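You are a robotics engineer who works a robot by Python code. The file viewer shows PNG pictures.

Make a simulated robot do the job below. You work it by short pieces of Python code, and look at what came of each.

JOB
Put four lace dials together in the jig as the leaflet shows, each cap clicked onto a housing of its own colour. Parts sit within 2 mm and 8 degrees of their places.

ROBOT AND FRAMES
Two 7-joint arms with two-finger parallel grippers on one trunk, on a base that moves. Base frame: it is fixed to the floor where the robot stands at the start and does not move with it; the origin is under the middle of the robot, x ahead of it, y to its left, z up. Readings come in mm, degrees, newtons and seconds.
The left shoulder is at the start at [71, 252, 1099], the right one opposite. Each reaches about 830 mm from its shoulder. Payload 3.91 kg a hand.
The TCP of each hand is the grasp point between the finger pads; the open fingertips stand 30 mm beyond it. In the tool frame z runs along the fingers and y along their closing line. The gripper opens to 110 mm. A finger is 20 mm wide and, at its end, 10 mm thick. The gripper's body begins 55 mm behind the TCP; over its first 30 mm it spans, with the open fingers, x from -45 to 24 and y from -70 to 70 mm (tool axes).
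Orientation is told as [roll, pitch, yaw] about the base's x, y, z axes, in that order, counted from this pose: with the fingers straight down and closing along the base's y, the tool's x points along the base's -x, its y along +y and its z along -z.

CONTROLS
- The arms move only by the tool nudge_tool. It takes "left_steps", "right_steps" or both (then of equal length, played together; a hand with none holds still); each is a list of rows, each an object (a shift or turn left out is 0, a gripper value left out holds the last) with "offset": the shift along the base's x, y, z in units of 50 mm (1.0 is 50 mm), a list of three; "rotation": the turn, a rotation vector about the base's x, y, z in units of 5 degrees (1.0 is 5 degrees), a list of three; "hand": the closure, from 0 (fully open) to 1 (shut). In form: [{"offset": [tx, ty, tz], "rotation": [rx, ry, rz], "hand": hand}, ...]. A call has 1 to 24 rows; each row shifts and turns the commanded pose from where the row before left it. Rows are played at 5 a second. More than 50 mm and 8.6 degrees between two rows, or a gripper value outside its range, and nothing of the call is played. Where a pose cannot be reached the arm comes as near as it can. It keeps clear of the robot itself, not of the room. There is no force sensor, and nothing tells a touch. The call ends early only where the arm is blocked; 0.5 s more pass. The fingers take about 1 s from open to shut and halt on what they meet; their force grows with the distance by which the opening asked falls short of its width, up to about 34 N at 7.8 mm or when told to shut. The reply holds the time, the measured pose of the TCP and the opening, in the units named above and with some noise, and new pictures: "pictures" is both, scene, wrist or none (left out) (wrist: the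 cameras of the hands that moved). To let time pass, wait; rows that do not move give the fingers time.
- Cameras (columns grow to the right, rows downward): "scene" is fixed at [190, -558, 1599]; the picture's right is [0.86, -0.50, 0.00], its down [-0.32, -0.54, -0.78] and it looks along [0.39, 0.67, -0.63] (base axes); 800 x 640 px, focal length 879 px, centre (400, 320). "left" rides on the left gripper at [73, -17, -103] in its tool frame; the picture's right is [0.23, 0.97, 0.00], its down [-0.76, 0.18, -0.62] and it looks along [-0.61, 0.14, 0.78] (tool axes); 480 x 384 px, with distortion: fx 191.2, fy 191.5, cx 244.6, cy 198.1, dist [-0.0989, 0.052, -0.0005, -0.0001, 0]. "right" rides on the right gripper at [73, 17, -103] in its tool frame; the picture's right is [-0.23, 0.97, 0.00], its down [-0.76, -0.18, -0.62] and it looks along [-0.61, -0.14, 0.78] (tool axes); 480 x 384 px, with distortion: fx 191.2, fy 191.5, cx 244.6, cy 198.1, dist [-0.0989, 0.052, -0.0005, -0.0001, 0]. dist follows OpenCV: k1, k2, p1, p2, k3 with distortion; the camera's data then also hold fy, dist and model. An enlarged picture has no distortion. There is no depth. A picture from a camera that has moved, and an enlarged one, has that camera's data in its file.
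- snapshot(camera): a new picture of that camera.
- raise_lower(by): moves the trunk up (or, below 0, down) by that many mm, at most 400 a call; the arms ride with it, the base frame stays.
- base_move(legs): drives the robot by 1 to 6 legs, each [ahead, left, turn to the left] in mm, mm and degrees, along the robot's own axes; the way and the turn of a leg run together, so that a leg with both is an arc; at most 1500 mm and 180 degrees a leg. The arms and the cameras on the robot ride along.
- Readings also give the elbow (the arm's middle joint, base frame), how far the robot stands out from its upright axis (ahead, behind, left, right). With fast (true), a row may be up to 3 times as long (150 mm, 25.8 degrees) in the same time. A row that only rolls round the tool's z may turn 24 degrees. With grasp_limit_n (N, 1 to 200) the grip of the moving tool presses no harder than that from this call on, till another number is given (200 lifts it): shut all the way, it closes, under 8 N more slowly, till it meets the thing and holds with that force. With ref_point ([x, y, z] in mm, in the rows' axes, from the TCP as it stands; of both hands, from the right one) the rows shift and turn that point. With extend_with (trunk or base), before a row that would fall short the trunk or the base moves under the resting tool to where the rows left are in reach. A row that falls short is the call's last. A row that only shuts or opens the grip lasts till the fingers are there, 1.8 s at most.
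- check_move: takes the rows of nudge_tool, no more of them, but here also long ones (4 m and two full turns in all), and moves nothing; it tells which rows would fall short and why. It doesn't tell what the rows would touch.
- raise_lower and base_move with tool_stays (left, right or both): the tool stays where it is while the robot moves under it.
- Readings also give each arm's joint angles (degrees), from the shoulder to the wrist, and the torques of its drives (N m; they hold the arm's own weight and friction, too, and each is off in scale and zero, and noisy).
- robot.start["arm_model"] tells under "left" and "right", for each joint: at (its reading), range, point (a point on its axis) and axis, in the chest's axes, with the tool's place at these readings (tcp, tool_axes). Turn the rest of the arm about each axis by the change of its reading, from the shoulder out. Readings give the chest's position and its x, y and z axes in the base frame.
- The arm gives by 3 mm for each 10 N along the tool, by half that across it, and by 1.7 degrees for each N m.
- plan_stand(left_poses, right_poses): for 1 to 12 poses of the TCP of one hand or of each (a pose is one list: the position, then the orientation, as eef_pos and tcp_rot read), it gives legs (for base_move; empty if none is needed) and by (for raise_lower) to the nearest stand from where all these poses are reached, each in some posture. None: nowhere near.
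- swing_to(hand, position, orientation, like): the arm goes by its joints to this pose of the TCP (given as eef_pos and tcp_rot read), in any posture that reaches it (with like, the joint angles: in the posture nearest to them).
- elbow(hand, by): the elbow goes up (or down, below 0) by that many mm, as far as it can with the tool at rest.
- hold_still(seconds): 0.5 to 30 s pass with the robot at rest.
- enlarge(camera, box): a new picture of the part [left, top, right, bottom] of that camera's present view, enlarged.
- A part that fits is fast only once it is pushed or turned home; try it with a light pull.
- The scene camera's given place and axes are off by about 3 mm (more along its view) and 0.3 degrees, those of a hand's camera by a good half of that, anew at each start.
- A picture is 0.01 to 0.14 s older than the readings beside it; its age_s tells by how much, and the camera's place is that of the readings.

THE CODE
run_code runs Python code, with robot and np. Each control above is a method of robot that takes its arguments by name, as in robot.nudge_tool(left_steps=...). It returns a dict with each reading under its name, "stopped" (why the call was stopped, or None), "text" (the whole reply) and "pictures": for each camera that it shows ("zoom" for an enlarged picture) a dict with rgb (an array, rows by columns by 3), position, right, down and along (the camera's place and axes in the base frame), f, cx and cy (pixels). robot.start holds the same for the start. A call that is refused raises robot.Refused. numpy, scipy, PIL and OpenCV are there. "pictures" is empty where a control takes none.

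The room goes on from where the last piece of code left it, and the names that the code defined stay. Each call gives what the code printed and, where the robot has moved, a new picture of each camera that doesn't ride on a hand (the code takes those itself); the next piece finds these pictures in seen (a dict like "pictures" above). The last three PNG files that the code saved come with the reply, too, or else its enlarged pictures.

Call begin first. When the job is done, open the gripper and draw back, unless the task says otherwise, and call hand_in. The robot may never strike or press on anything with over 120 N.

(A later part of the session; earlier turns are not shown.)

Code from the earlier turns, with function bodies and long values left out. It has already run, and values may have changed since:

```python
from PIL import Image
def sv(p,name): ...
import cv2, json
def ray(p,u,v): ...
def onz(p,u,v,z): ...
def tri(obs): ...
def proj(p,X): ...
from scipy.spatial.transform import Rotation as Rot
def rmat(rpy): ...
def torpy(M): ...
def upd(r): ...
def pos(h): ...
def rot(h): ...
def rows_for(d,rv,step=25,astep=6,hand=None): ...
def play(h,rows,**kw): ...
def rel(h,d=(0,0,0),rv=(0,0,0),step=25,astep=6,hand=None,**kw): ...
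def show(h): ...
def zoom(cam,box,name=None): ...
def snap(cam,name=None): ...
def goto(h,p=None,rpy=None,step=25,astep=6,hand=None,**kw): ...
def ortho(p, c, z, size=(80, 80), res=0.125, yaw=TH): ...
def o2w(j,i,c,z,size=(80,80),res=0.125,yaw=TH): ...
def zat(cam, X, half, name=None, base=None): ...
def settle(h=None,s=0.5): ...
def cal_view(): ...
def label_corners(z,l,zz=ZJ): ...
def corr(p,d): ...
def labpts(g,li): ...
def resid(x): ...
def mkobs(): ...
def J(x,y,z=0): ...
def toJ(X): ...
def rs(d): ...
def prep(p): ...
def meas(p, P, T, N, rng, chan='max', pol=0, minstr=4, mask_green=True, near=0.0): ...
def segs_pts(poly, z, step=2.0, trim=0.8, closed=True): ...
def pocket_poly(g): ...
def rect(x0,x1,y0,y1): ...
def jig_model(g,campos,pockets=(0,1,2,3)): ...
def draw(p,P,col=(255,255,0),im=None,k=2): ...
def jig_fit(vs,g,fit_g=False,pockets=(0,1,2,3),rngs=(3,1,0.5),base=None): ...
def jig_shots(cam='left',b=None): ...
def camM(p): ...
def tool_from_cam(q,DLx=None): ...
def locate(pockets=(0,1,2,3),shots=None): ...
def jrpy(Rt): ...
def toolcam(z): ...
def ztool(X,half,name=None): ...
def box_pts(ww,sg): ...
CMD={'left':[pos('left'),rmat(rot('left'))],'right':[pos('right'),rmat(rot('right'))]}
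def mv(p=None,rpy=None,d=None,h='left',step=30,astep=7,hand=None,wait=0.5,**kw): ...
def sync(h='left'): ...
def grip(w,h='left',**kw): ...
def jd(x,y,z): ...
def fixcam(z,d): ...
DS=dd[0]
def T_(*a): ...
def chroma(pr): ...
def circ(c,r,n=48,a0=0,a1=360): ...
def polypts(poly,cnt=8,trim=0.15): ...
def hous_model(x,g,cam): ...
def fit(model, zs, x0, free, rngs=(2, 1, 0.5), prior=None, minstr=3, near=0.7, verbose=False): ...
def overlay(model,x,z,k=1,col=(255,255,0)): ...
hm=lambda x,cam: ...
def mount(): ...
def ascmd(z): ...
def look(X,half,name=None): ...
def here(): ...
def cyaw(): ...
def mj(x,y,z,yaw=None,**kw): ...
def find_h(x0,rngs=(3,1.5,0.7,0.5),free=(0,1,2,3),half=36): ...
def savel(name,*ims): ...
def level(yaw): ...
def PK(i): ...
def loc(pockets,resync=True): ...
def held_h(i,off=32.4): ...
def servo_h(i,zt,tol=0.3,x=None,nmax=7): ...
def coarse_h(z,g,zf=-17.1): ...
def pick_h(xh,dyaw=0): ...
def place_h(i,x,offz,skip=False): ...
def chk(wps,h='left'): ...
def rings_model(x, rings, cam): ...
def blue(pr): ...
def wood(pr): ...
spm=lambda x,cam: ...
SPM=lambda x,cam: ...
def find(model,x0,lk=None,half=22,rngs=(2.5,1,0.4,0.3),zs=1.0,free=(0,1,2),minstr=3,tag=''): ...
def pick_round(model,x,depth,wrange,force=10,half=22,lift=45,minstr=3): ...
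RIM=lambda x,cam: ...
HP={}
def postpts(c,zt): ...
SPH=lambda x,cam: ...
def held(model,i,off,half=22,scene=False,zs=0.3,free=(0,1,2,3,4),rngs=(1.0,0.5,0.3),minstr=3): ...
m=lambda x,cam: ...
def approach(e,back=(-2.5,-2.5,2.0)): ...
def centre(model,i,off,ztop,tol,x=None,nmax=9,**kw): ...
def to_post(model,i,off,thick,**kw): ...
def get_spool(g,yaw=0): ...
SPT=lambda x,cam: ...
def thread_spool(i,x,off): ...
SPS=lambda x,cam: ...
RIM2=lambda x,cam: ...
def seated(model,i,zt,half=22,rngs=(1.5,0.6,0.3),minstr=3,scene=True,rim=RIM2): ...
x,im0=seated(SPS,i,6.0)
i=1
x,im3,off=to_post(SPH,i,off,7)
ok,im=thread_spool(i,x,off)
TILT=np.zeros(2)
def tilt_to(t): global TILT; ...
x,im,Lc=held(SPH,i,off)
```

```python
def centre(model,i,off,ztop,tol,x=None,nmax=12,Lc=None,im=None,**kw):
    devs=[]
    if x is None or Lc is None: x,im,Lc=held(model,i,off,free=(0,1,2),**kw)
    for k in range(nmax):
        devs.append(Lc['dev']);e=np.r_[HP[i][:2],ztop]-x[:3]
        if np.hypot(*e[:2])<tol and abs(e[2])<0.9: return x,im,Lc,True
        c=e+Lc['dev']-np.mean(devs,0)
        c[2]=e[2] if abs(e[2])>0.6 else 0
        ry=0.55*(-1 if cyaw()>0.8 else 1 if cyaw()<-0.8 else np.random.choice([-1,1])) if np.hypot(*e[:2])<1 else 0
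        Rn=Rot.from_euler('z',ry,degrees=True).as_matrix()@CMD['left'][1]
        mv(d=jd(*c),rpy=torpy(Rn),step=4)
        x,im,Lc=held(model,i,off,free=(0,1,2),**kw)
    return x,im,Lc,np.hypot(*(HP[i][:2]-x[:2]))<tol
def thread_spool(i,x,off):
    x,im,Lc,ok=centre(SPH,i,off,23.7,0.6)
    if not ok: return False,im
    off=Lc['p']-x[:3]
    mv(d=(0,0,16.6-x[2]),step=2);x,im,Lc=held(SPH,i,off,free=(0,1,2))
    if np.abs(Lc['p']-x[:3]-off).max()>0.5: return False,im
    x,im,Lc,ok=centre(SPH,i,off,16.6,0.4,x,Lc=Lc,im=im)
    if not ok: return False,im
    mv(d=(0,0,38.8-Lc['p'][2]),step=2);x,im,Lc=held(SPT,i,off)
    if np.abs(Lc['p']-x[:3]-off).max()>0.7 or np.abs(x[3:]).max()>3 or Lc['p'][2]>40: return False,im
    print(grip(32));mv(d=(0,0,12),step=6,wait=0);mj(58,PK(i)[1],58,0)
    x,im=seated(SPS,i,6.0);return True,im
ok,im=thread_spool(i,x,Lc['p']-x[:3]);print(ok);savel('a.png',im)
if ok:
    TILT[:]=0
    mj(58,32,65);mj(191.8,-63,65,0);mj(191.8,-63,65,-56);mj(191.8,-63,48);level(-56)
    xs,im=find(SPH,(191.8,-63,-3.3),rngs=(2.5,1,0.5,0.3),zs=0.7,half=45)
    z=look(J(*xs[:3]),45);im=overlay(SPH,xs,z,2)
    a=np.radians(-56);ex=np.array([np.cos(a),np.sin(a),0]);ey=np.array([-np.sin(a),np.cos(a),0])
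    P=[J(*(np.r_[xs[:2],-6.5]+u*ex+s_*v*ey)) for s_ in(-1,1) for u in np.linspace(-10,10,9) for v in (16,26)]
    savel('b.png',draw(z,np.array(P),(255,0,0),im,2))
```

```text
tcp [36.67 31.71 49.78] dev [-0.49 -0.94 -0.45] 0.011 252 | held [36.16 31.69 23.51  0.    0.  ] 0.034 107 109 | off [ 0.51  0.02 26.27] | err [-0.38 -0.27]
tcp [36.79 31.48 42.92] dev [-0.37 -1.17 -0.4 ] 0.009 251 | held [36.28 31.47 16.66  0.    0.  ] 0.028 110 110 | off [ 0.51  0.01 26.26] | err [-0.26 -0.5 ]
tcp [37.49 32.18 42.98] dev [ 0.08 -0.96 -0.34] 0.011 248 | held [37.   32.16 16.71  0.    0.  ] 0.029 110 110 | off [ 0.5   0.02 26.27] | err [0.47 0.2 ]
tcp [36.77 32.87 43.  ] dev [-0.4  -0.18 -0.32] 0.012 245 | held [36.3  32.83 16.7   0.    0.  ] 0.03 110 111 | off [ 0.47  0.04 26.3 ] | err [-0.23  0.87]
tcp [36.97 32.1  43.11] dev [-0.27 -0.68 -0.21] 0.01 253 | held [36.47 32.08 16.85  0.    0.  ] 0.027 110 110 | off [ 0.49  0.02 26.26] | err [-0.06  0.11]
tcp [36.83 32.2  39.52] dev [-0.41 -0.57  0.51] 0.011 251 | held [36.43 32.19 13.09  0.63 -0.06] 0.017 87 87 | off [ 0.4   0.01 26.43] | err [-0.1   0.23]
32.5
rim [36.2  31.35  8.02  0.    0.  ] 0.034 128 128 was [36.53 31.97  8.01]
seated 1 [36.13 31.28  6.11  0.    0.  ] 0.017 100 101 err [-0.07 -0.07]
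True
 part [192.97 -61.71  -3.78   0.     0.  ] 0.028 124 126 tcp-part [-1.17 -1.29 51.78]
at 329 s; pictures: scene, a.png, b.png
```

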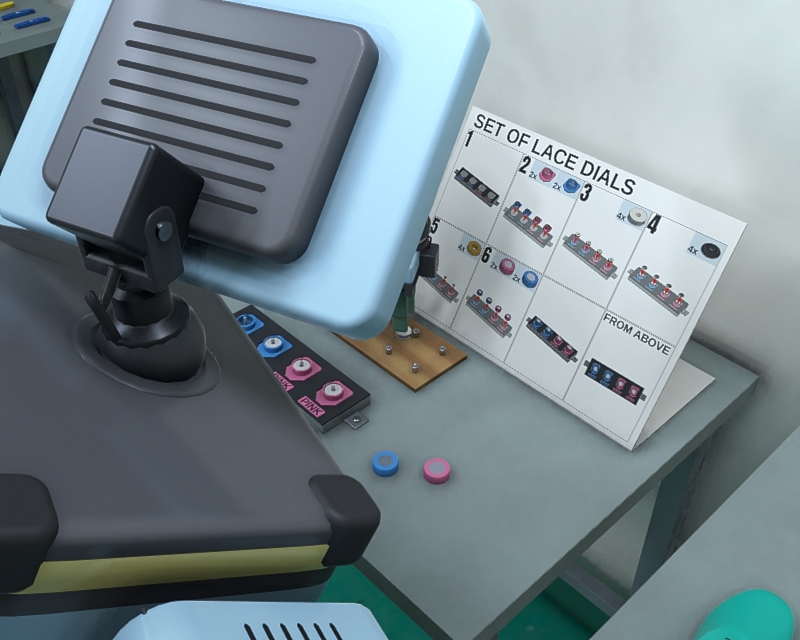

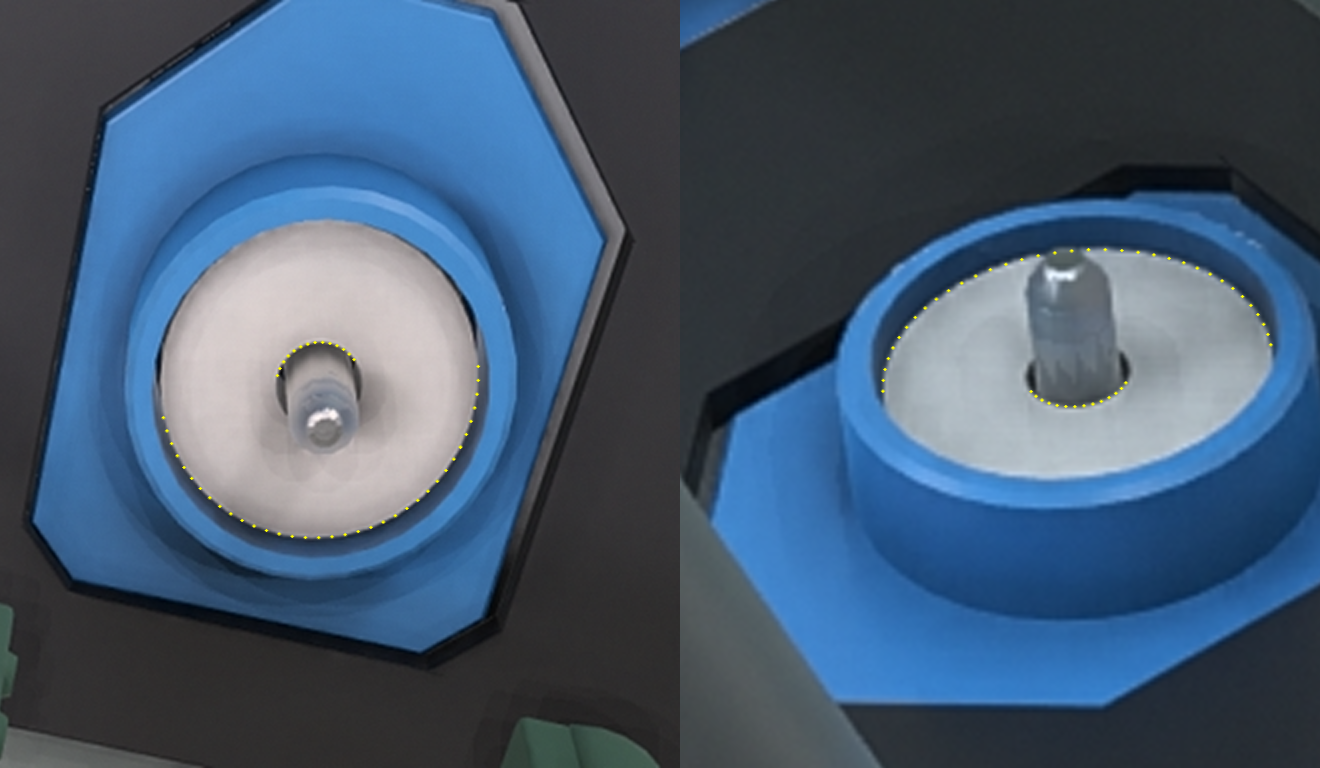

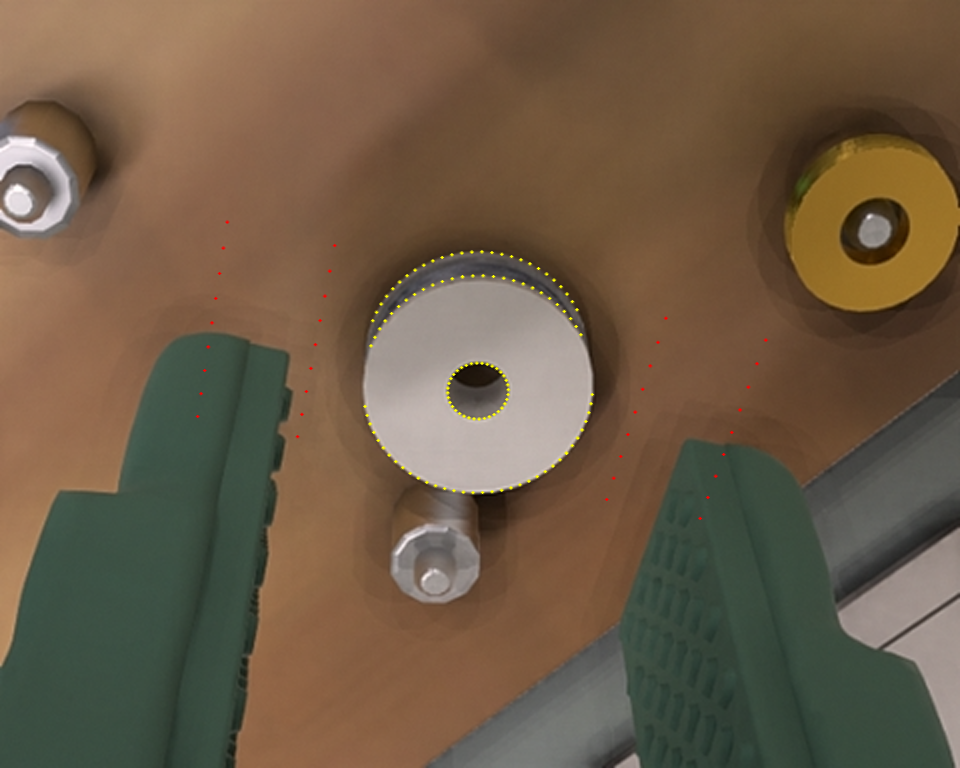

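```python
off,im,im2=pick_round(SPH,xs,3.2,(19,23),lift=55)
mj(150,-30,75,0)
x,im2=find(SPH,here()-[0,0,off[2]],rngs=(2,1,0.5,0.3),free=range(5),zs=0.5);off=here()-x[:3]
i=0
x,im3,off=to_post(SPH,i,off,7);savel('b.png',im[:,150:830],im3)
```

```text
part [192.64 -61.97  -3.76   0.     0.  ] 0.028 128 129 tcp-part [ 0.32  0.26 33.98]
 part [192.49 -62.24  -4.02   0.     0.  ] 0.035 127 129 tcp-part [ 0.15  0.28 27.06]
w 20.7
 part [192.84 -62.06  50.69  -0.31  -0.26] 0.029 104 112 tcp-part [-0.2   0.09 27.35]
left [666.7 261.1 895.6] [  0.    0.  -42.8] 20.7 t 335.9
 part [150.22 -30.03  47.95   0.16  -0.45] 0.023 107 111 tcp-part [-0.22  0.03 27.05]
tcp [35.3  94.65 51.35] dev [-0.65 -1.28  0.1 ] 0.008 181 | held [35.46 94.61 24.37  0.16 -0.39] 0.019 109 111 | off [-0.16  0.04 26.98] | err [-0.71 -1.29]
at 343 s; pictures: scene, b.png
```

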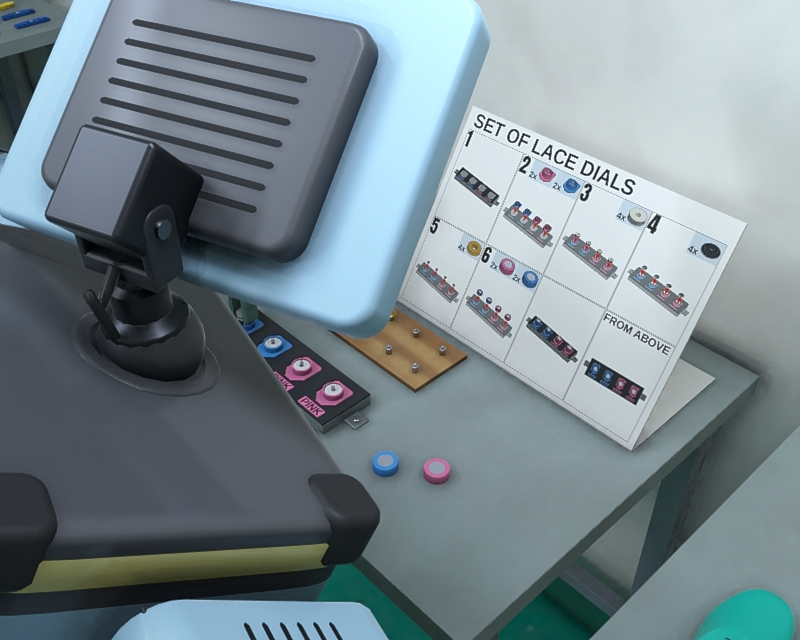

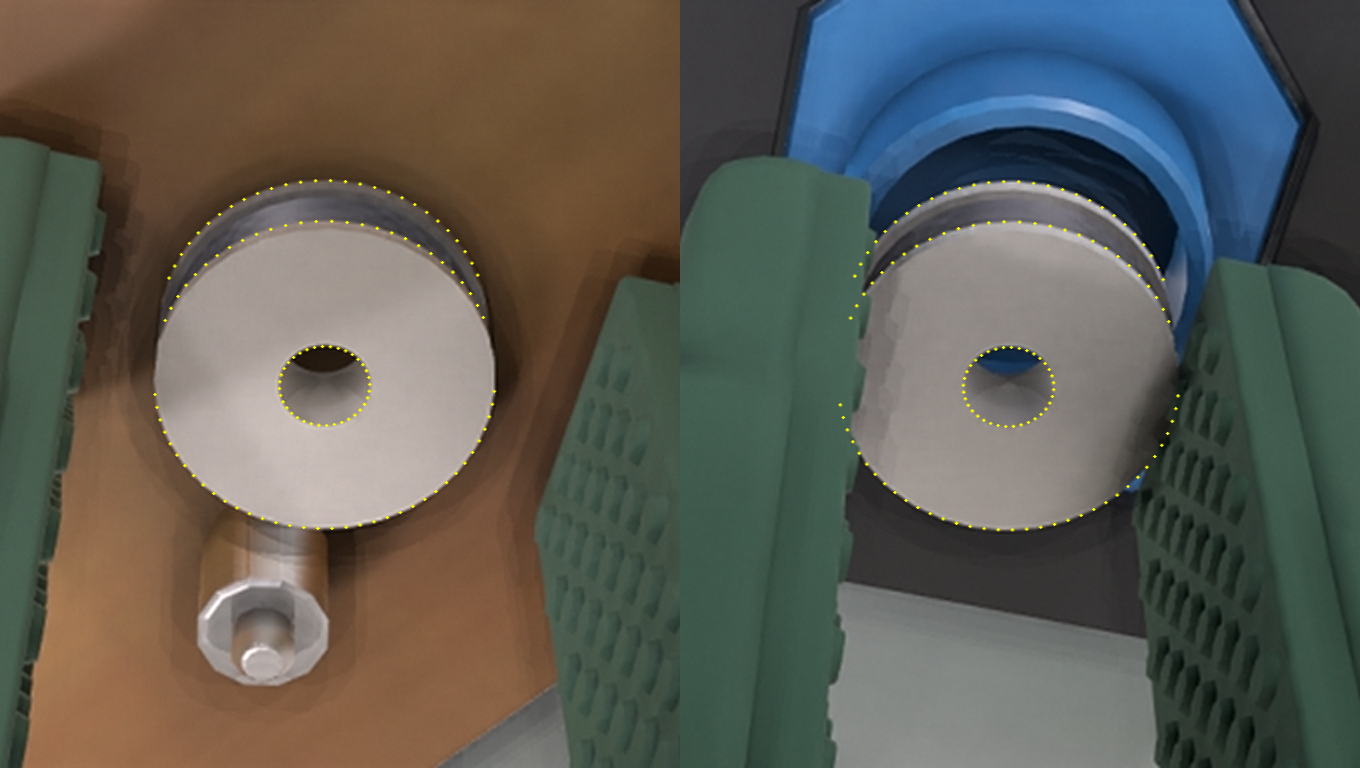

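```python
ok,im=thread_spool(i,x,off);print(ok);savel('a.png',im)
if ok:
    grip(70);rv=[]
    for p in [(100,-20,62),(100,55,62),(60,10,62)]:
        mj(*p);Lc=loc([]);print(Lc['p'],Lc['rpy'],Lc['e'],Lc['n'])
        rv.append([Lc['look'](J(150,yy,3),20) for yy in (-26,26)])
    Image.fromarray(np.vstack([np.hstack([v[k]['rgb'] for v in rv]) for k in (0,1)])).save('b.png')
```

```text
tcp [35.3  94.65 51.34] dev [-0.65 -1.27  0.09] 0.007 181 | held [35.4  94.59 24.5   0.    0.  ] 0.022 110 111 | off [-0.1   0.06 26.84] | err [-0.77 -1.31]
tcp [35.2  96.06 50.34] dev [-1.51 -1.17 -0.11] 0.01 179 | held [35.28 96.01 23.53  0.    0.  ] 0.02 109 111 | off [-0.08  0.05 26.81] | err [-0.88  0.11]
tcp [36.86 95.93 50.31] dev [-0.31 -1.24 -0.14] 0.01 180 | held [36.82 96.06 23.37  0.    0.  ] 0.024 108 109 | off [ 0.04 -0.12 26.94] | err [0.65 0.16]
tcp [36.83 95.95 50.34] dev [-0.2  -1.05 -0.11] 0.009 178 | held [36.79 96.07 23.39  0.    0.  ] 0.024 108 109 | off [ 0.04 -0.12 26.95] | err [0.62 0.17]
tcp [36.83 95.94 50.32] dev [-0.05 -1.02 -0.13] 0.009 178 | held [36.78 96.06 23.38  0.    0.  ] 0.024 108 109 | off [ 0.04 -0.12 26.93] | err [0.62 0.17]
tcp [36.48 95.47 50.36] dev [-0.27 -1.45 -0.09] 0.009 181 | held [36.44 95.6  23.45  0.    0.  ] 0.021 107 109 | off [ 0.05 -0.13 26.91] | err [ 0.27 -0.3 ]
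tcp [36.57 95.29 43.73] dev [-0.18 -1.63  0.12] 0.01 185 | held [36.52 95.43 16.81  0.    0.  ] 0.022 109 109 | off [ 0.05 -0.13 26.91] | err [ 0.36 -0.47]
tcp [35.82 95.95 43.83] dev [-0.57 -1.45  0.22] 0.008 179 | held [35.77 96.09 16.92  0.    0.  ] 0.024 109 109 | off [ 0.05 -0.14 26.9 ] | err [-0.39  0.19]
tcp [36.57 96.68 43.8 ] dev [-0.02 -0.62  0.2 ] 0.01 180 | held [36.53 96.8  16.88  0.    0.  ] 0.018 109 109 | off [ 0.04 -0.12 26.92] | err [0.36 0.91]
tcp [35.87 95.9  43.81] dev [-0.6  -1.11  0.21] 0.008 183 | held [35.82 96.03 16.92  0.    0.  ] 0.025 109 109 | off [ 0.05 -0.13 26.89] | err [-0.35  0.13]
tcp [35.75 95.96 39.44] dev [-0.72 -1.04  0.86] 0.009 187 | held [35.72 96.1  12.55  0.7  -0.13] 0.023 87 87 | off [ 0.03 -0.13 26.89] | err [-0.45  0.2 ]
31.8
rim [36.23 95.38  8.02  0.    0.  ] 0.024 117 118 was [36.17 95.9   8.04]
seated 0 [36.69 95.04  6.05  0.    0.  ] 0.027 95 96 err [ 0.47 -0.34]
True
[ 99.14 -21.3   61.43] [0.33 0.17 0.04] 0.015406810345198467 149
[99.26 54.2  61.93] [0.2  0.18 0.01] 0.01164517776703734 100
[59.23  8.68 61.89] [ 0.09  0.12 -0.  ] 0.011074477601316276 229
at 363 s; pictures: scene, a.png, b.png
```

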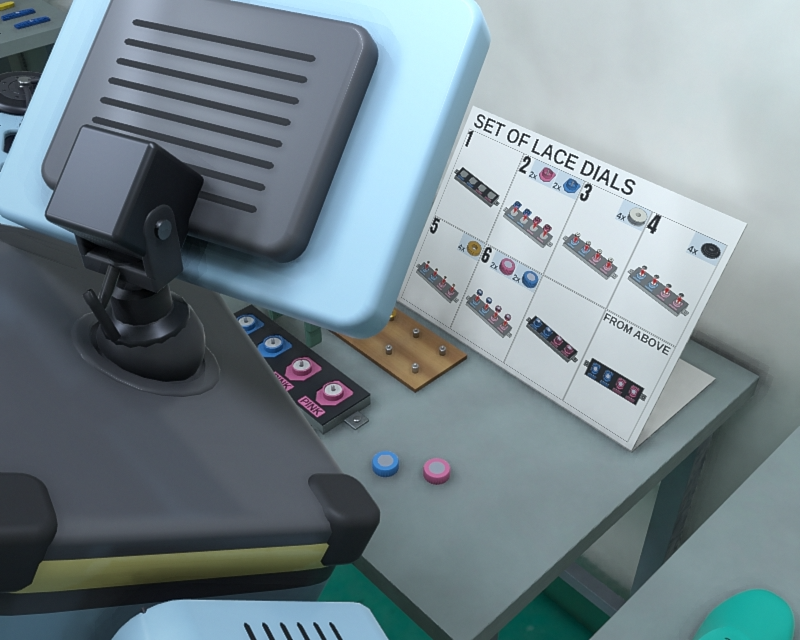

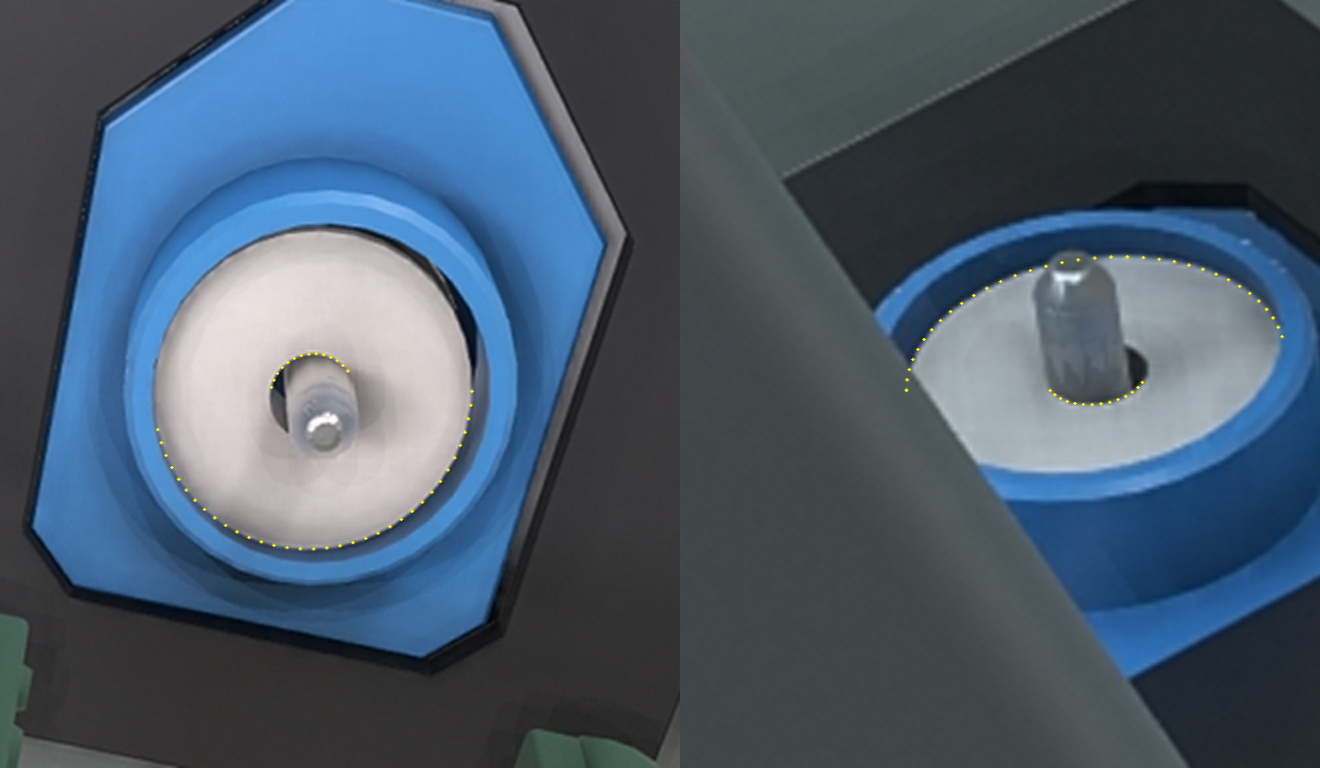

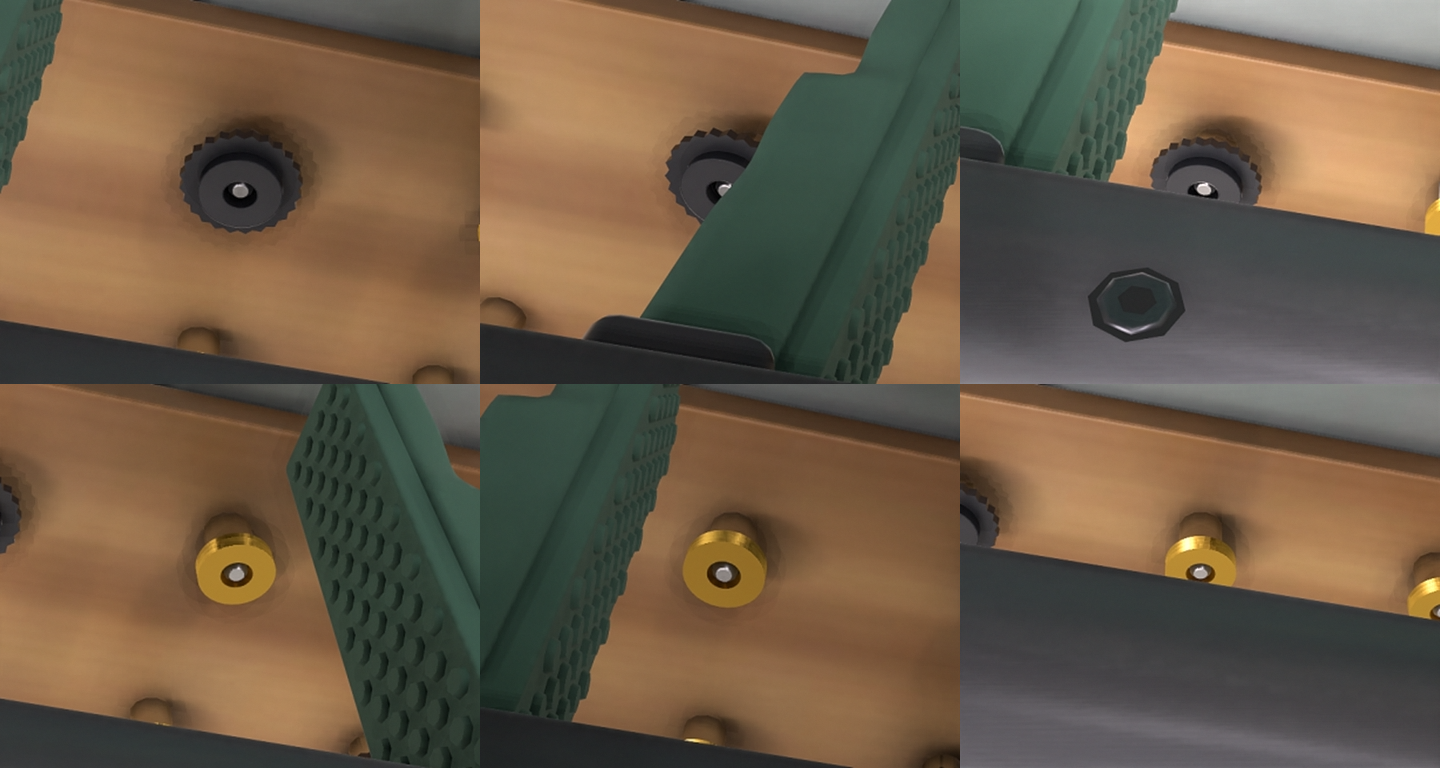

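```python
rm_=lambda x,cam:rings_model(x,[(x[5],0,'near','grey',-1),(x[6],0,'all','grey',1),(x[7],-x[8],'far',wood,1),(x[7],-x[9],'near',wood,1),(x[5],-x[8],'near','grey',1)],cam)
zs=[rv[0][0],rv[1][0],rv[2][0]]
xr,e,n,n0=fit(rm_,zs,[150,-26,3.7,0,0,7.1,2.95,10.2,2,4],[0,1,2,5,6,7,8,9],(1.2,0.8,0.5,0.4),minstr=2);print(xr,e,n,n0)
def yel(p): return p[...,0]+p[...,1]-2*p[...,2]
bm_=lambda x,cam:rings_model(x,[(x[5],0,'far',yel,-1),(x[6],0,'all','grey',1),(x[5],-x[7],'near',yel,-1)],cam)
zb=[rv[0][1],rv[1][1],rv[2][1]]
xb,e,n,n0=fit(bm_,zb,[150,26,3,0,0,7,2.95,3],[0,1,2,5,6,7],(1.2,0.8,0.5,0.3));print(xb,e,n,n0)
mj(150,-26,52,0);grip(32)
z=look(J(150,-26,3),20)
a=overlay(rm_,xr,zs[0],4)[450:1000,680:1230];b=overlay(bm_,xb,zb[1],4)[450:1000,680:1230]
savel('a.png',a,b,cv2.resize(z['rgb'][50:330,100:380],None,fx=2,fy=2,interpolation=cv2.INTER_CUBIC))
```

```text
[149.78 -26.06   4.04   0.     0.     7.42   2.92  10.52   2.57   4.47] 0.081 265 345
[149.92  26.02   2.89   0.     0.     7.15   2.93   3.48] 0.07 263 274
at 367 s; pictures: scene, a.png
```

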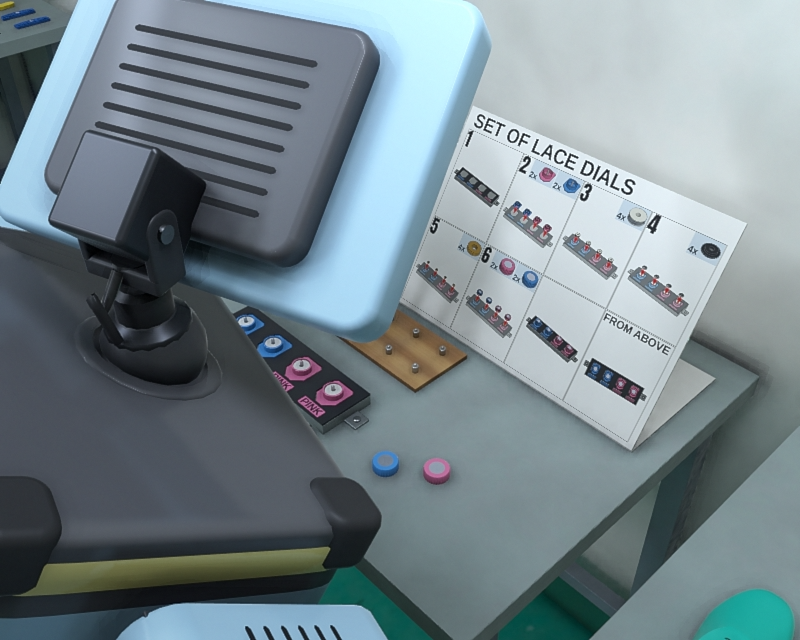

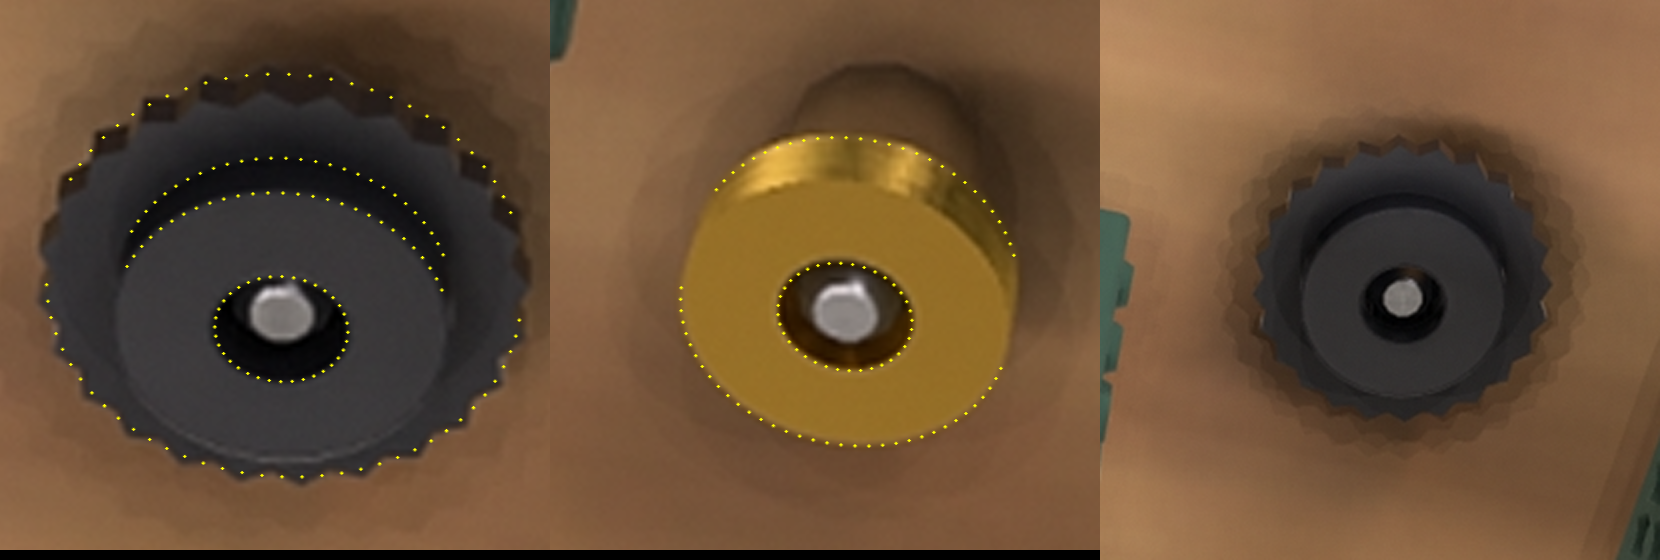

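```python
RT=lambda x,cam:rings_model(x,[(7.42,0,'near','grey',-1),(2.92,0,'all','grey',1),(10.52,-2.57,'far','rgb',0),(10.52,-4.47,'near','rgb',0)],cam)
def get_part(model,g,depth,wr,yaw=0,minstr=2,force=10):
    g=np.array(g,float)
    mj(here()[0],here()[1],max(here()[2],58));mj(g[0],g[1],58,yaw);mj(g[0],g[1],g[2]+46);level(yaw)
    xs,im=find(model,g,rngs=(2.2,1,0.6,0.4),zs=0.5,minstr=minstr);assert np.abs(xs[:3]-g).max()<3
    return pick_round(model,xs,depth,wr,minstr=minstr,force=force)
off,im,im2=get_part(RT,(149.8,-26,4.1),4.6,(18,23))
i=3
mj(58,PK(i)[1],62);x,im0=seated(SPS,i,6.0)
x,im3,off=to_post(RT,i,off,4.4,minstr=2,scene=True,rngs=(1.0,0.6,0.4));savel('b.png',im[:,150:830],im3)
```

```text
part [150.25 -24.62   3.81   0.     0.  ] 0.091 101 127 tcp-part [-0.45 -1.38 46.29]
 part [149.85 -25.18   2.92   0.     0.  ] 0.091 104 125 tcp-part [ 0.39  0.56 34.89]
 part [149.94 -25.38   3.72   0.     0.  ] 0.086 102 123 tcp-part [-0.08  0.2  24.6 ]
 part [149.87 -25.4    4.26   0.     0.  ] 0.085 97 120 tcp-part [-0.01  0.22 24.7 ]
 part [149.89 -25.36   3.91   0.     0.  ] 0.075 100 121 tcp-part [-0.03  0.18 25.62]
w 21.4
 part [149.73 -25.28  49.26   0.78   0.99] 0.077 81 109 tcp-part [ 0.12  0.1  25.27]
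left [617.6 287.7 891.5] [ 0.   0.1 13.3] 21.4 t 380.4
rim [ 35.63 -96.6    8.02   0.     0.  ] 0.036 128 128 was [ 35.69 -96.54   8.02]
seated 3 [ 36.15 -96.51   6.04   0.     0.  ] 0.019 101 101 err [0.51 0.09]
tcp [ 35.11 -97.78  46.23] dev [-0.64 -1.28 -0.64] 0.017 262 | held [ 35.68 -97.67  20.04   1.69  -1.45] 0.137 107 166 | off [-0.57 -0.1  26.19] | err [ 0.05 -1.07]
at 385 s; pictures: scene, b.png
```

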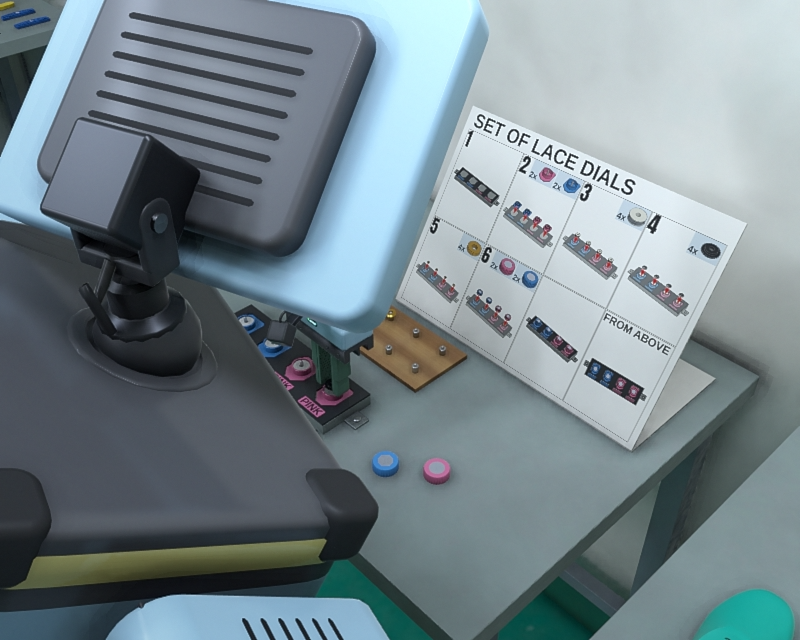

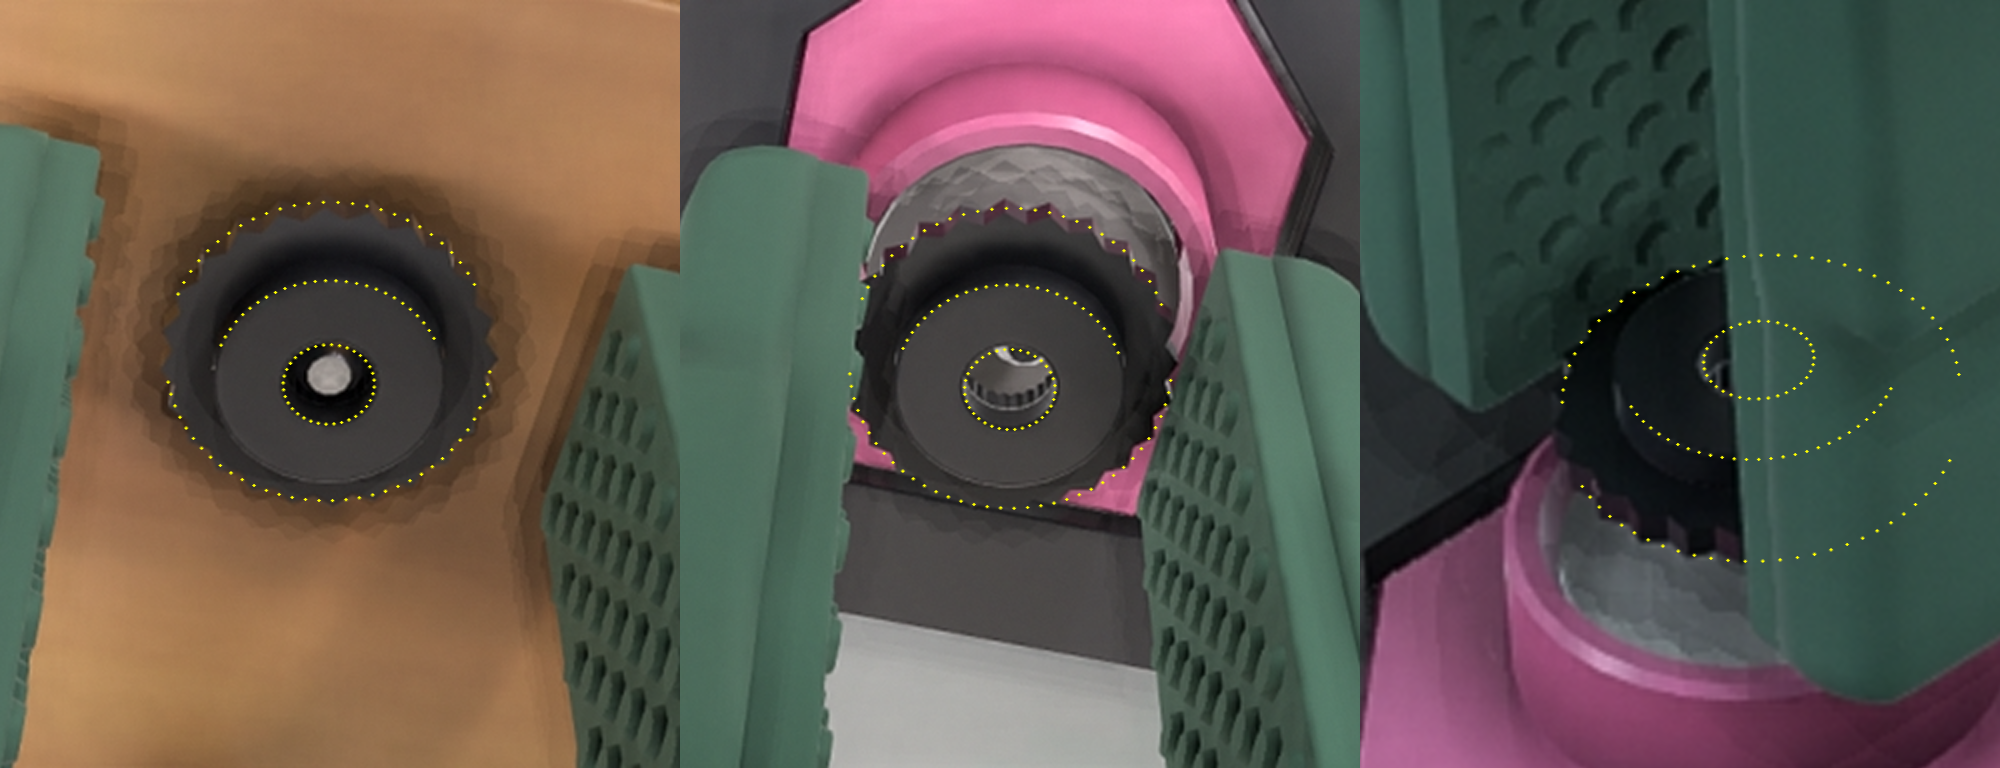

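```python
RTH=lambda x,cam:rings_model(x,[(7.42,0,'near','grey',-1),(2.92,0,'all','rgb',0),(10.52,-2.57,'far','rgb',0),(10.52,-4.47,'near','rgb',0)],cam)
off=np.array([-0.3,0.0,25.8])
kwR=dict(minstr=2,zs=0.02,rngs=(0.6,0.4))
x,im,Lc,ok=centre(RTH,i,off,20.6,0.45,**kwR)
ims=[im]
if ok:
    mv(d=(0,0,38.9-Lc['p'][2]),step=2);x,im,Lc=held(RTH,i,off,scene=True,free=(0,1,2),**kwR);ims.append(im)
savel('a.png',*ims)
```

```text
tcp [ 35.12 -97.78  46.23] dev [-0.64 -1.28 -0.64] 0.017 262 | held [ 35.39 -97.79  20.43   0.     0.  ] 0.077 85 120 | off [-0.28  0.01 25.8 ] | err [-0.24 -1.19]
tcp [ 35.02 -96.32  46.32] dev [-0.98 -1.01 -0.55] 0.018 266 | held [ 35.29 -96.34  20.52   0.     0.  ] 0.09 84 120 | off [-0.27  0.02 25.8 ] | err [-0.35  0.26]
tcp [ 35.71 -96.18  39.53] dev [-0.28 -0.87  0.08] 0.019 264 | held [ 35.99 -96.25  13.73   0.     0.  ] 0.142 101 173 | off [-0.28  0.07 25.8 ] | err [0.36 0.35]
at 388 s; pictures: scene, a.png
```

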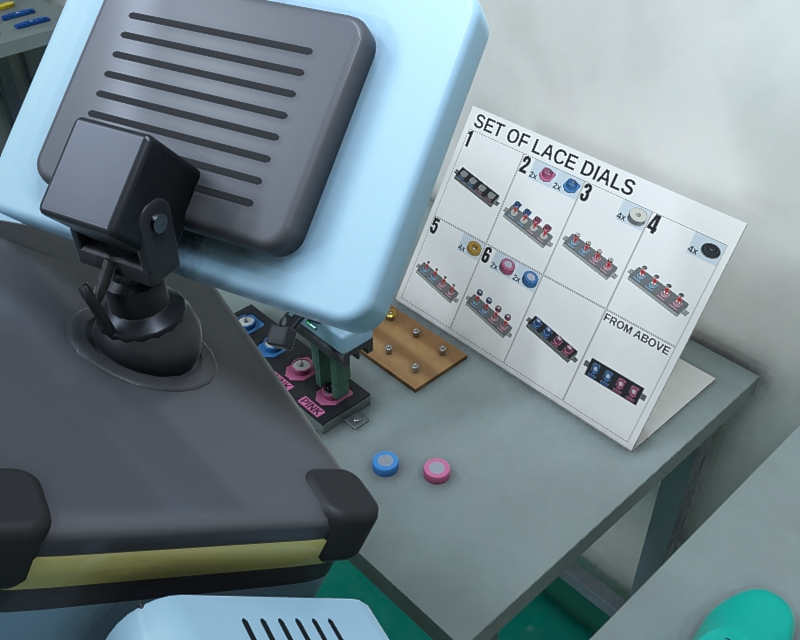

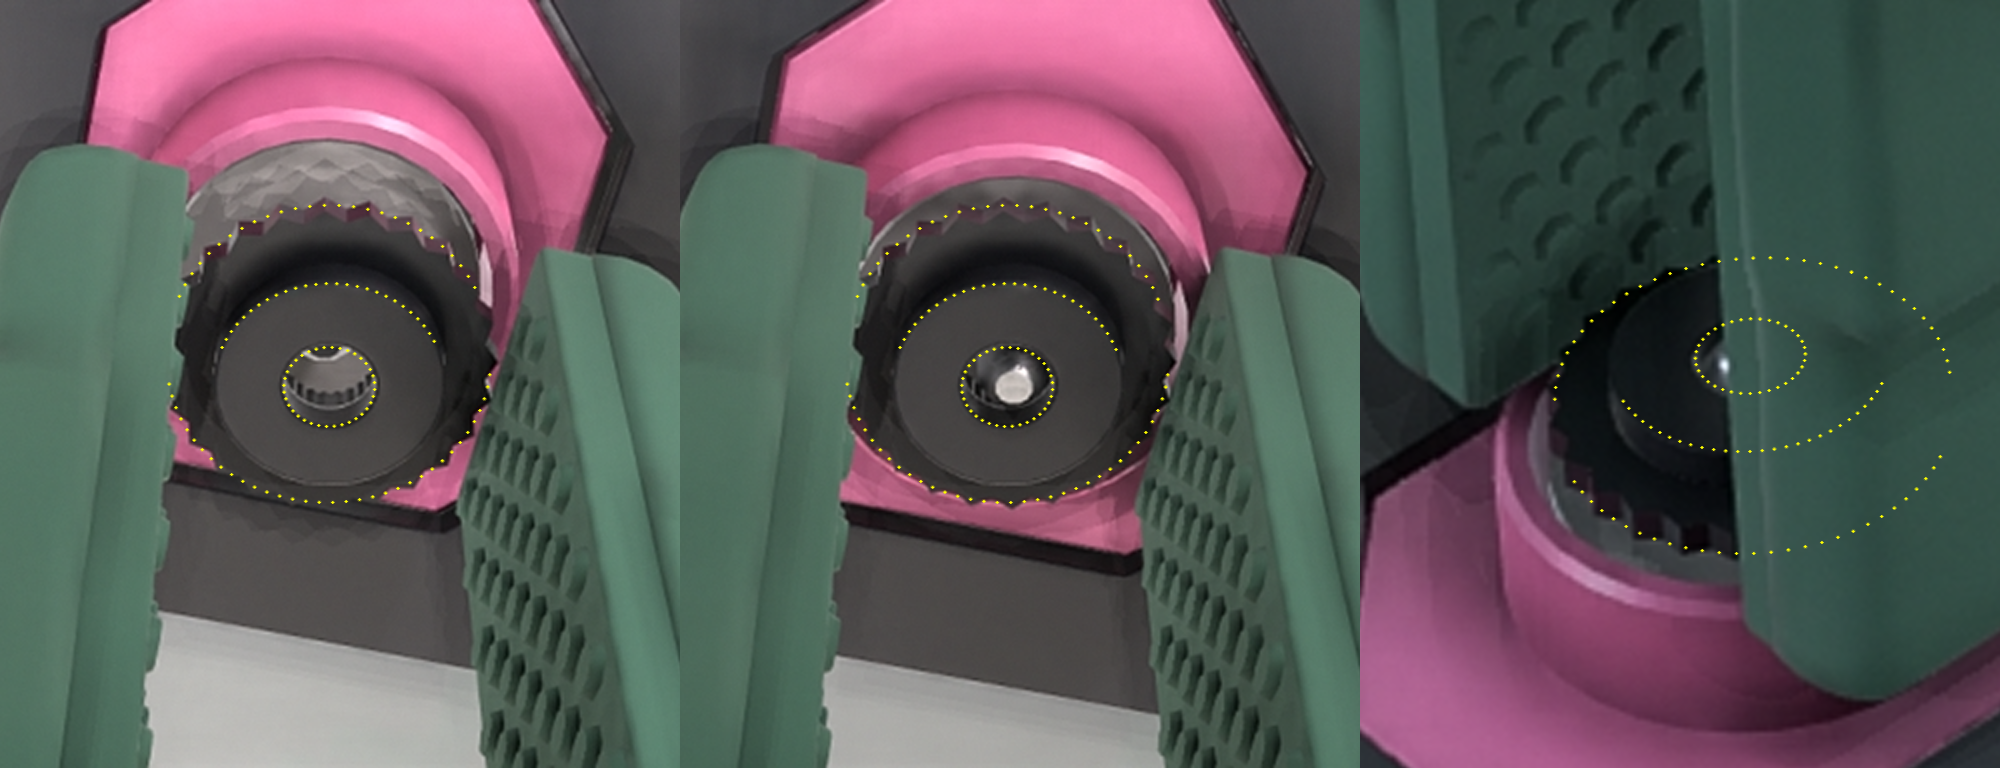

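```python
mv(d=(0,0,-0.9));x,im,Lc=held(RTH,i,off,free=(0,1,2),**kwR)
print(grip(31));mv(d=(0,0,12),step=6,wait=0);mj(58,PK(i)[1],58,0)
RTS=lambda x,cam:rings_model(x,[(7.42,0,'near','grey',-1),(2.92,0,'near','grey',1),(10.52,-2.57,'far','grey',1),(10.52,-2.57,'near','rgb',0)],cam)
RIM3=lambda x,cam:rings_model(x,[(11.52,0,'all',chroma,1)],cam)
x,im=seated(RTS,i,10.4,minstr=2,rim=RIM3,rngs=(1,0.6,0.4));savel('a.png',im)
```

```text
tcp [ 35.71 -96.18  39.52] dev [-0.28 -0.87  0.98] 0.018 264 | held [ 36.04 -96.25  13.73   0.     0.  ] 0.119 79 119 | off [-0.33  0.07 25.79] | err [0.41 0.35]
31.4
rim [ 35.69 -96.76   8.02   0.     0.  ] 0.028 143 144 was [ 35.63 -96.6    8.02]
seated 3 [ 36.05 -96.64  10.37   0.     0.  ] 0.08 74 120 err [0.36 0.12]
at 392 s; pictures: scene, a.png
```

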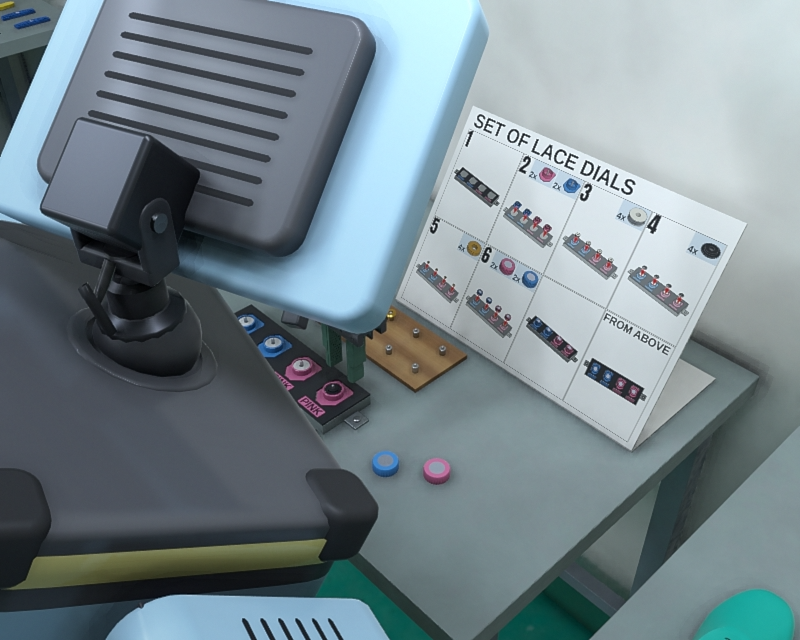

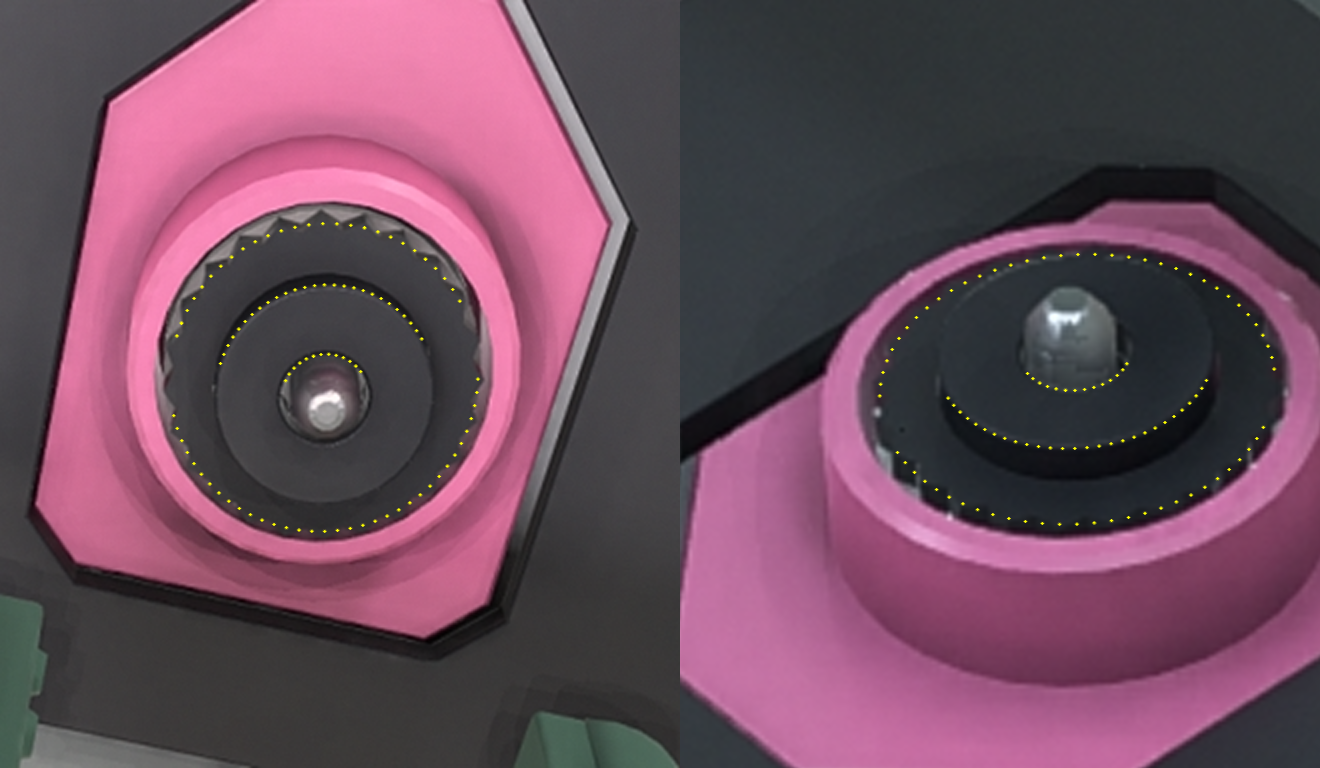

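```python
def do_ratchet_a(i,g):
    off,im,im2=get_part(RT,(g[0],g[1],4.1),4.0,(18,23))
    mj(58,PK(i)[1],62,0);x,im0=seated(SPS,i,6.0,scene=(i>0))
    x,im3,off2=to_post(RTH,i,off,4.9,minstr=2,rngs=(0.8,0.6,0.4),free=(0,1,2))
    off=(off+off2)/2;print('off',off)
    x,im,Lc,ok=centre(RTH,i,off,20.8,0.5,**kwR);ims=[im2[:,150:830],im]
    if ok:
        mv(d=(0,0,40.3-Lc['p'][2]),step=2);x,im,Lc=held(RTH,i,off,free=(0,1,2),**kwR);ims.append(im)
    savel('b.png',*ims);return off
def do_ratchet_b(i):
    print(grip(31));mv(d=(0,0,12),step=6,wait=0);mj(58,PK(i)[1],58,0)
    x,im=seated(RTS,i,10.4,minstr=2,rim=RIM3,rngs=(1,0.6,0.4),scene=(i>0));savel('a.png',im);return x
off=do_ratchet_a(2,(202,78))
```

```text
part [202.37  80.15   4.75   0.     0.  ] 0.089 97 127 tcp-part [-0.37 -2.15 45.35]
 part [202.07  79.48   4.92   0.     0.  ] 0.077 97 121 tcp-part [ 0.31  0.67 33.83]
 part [202.53  79.65   4.35   0.     0.  ] 0.092 100 119 tcp-part [-0.47 -0.17 26.58]
 part [202.56  79.96   4.3    0.     0.  ] 0.079 102 119 tcp-part [-0.12 -0.48 26.16]
w 21.4
 part [202.87  79.49  48.83  -0.1   -0.06] 0.102 68 116 tcp-part [-0.43 -0.01 26.63]
left [644.7 400.8 892.4] [ 0.   0.  13.3] 21.4 t 405.6
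rim [ 36.01 -31.83   8.02   0.     0.  ] 0.033 126 126 was [ 36.01 -31.85   8.02]
seated 2 [ 35.55 -31.6    6.09   0.     0.  ] 0.018 100 100 err [-0.46  0.23]
tcp [ 35.5  -34.17  48.89] dev [-0.08 -2.33  0.15] 0.016 253 | held [ 36.   -34.13  22.21   0.     0.  ] 0.099 82 121 | off [-0.5  -0.04 26.68] | err [-0.01 -2.3 ]
off [-0.47 -0.02 26.65]
tcp [ 35.49 -34.17  48.89] dev [-0.08 -2.33  0.16] 0.016 252 | held [ 35.99 -34.11  22.24   0.     0.  ] 0.099 83 121 | off [-0.5  -0.05 26.65] | err [-0.02 -2.29]
tcp [ 34.68 -32.05  46.87] dev [-0.91 -2.5  -0.43] 0.015 257 | held [ 35.17 -32.01  20.21   0.     0.  ] 0.089 84 119 | off [-0.49 -0.04 26.66] | err [-0.85 -0.19]
tcp [ 35.42 -31.35  46.92] dev [-0.61 -1.9  -0.38] 0.015 258 | held [ 35.93 -31.31  20.27   0.     0.  ] 0.09 84 123 | off [-0.51 -0.03 26.65] | err [-0.08  0.51]
tcp [ 35.42 -31.33  46.93] dev [-0.62 -1.72 -0.37] 0.014 254 | held [ 35.94 -31.3   20.27   0.     0.  ] 0.089 82 121 | off [-0.52 -0.04 26.66] | err [-0.07  0.53]
tcp [ 35.46 -31.34  46.93] dev [-0.59 -1.59 -0.36] 0.014 254 | held [ 35.98 -31.29  20.28   0.     0.  ] 0.111 85 122 | off [-0.52 -0.05 26.65] | err [-0.04  0.54]
tcp [ 35.53 -32.05  46.93] dev [-0.53 -2.19 -0.36] 0.015 265 | held [ 36.02 -32.02  20.28   0.     0.  ] 0.087 86 123 | off [-0.49 -0.03 26.66] | err [ 0.01 -0.2 ]
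tcp [ 35.27 -31.94  40.23] dev [-0.79 -2.08 -0.44] 0.015 258 | held [ 35.78 -31.88  13.58   0.     0.  ] 0.123 80 118 | off [-0.5  -0.06 26.65] | err [-0.24 -0.06]
at 417 s; pictures: scene
```

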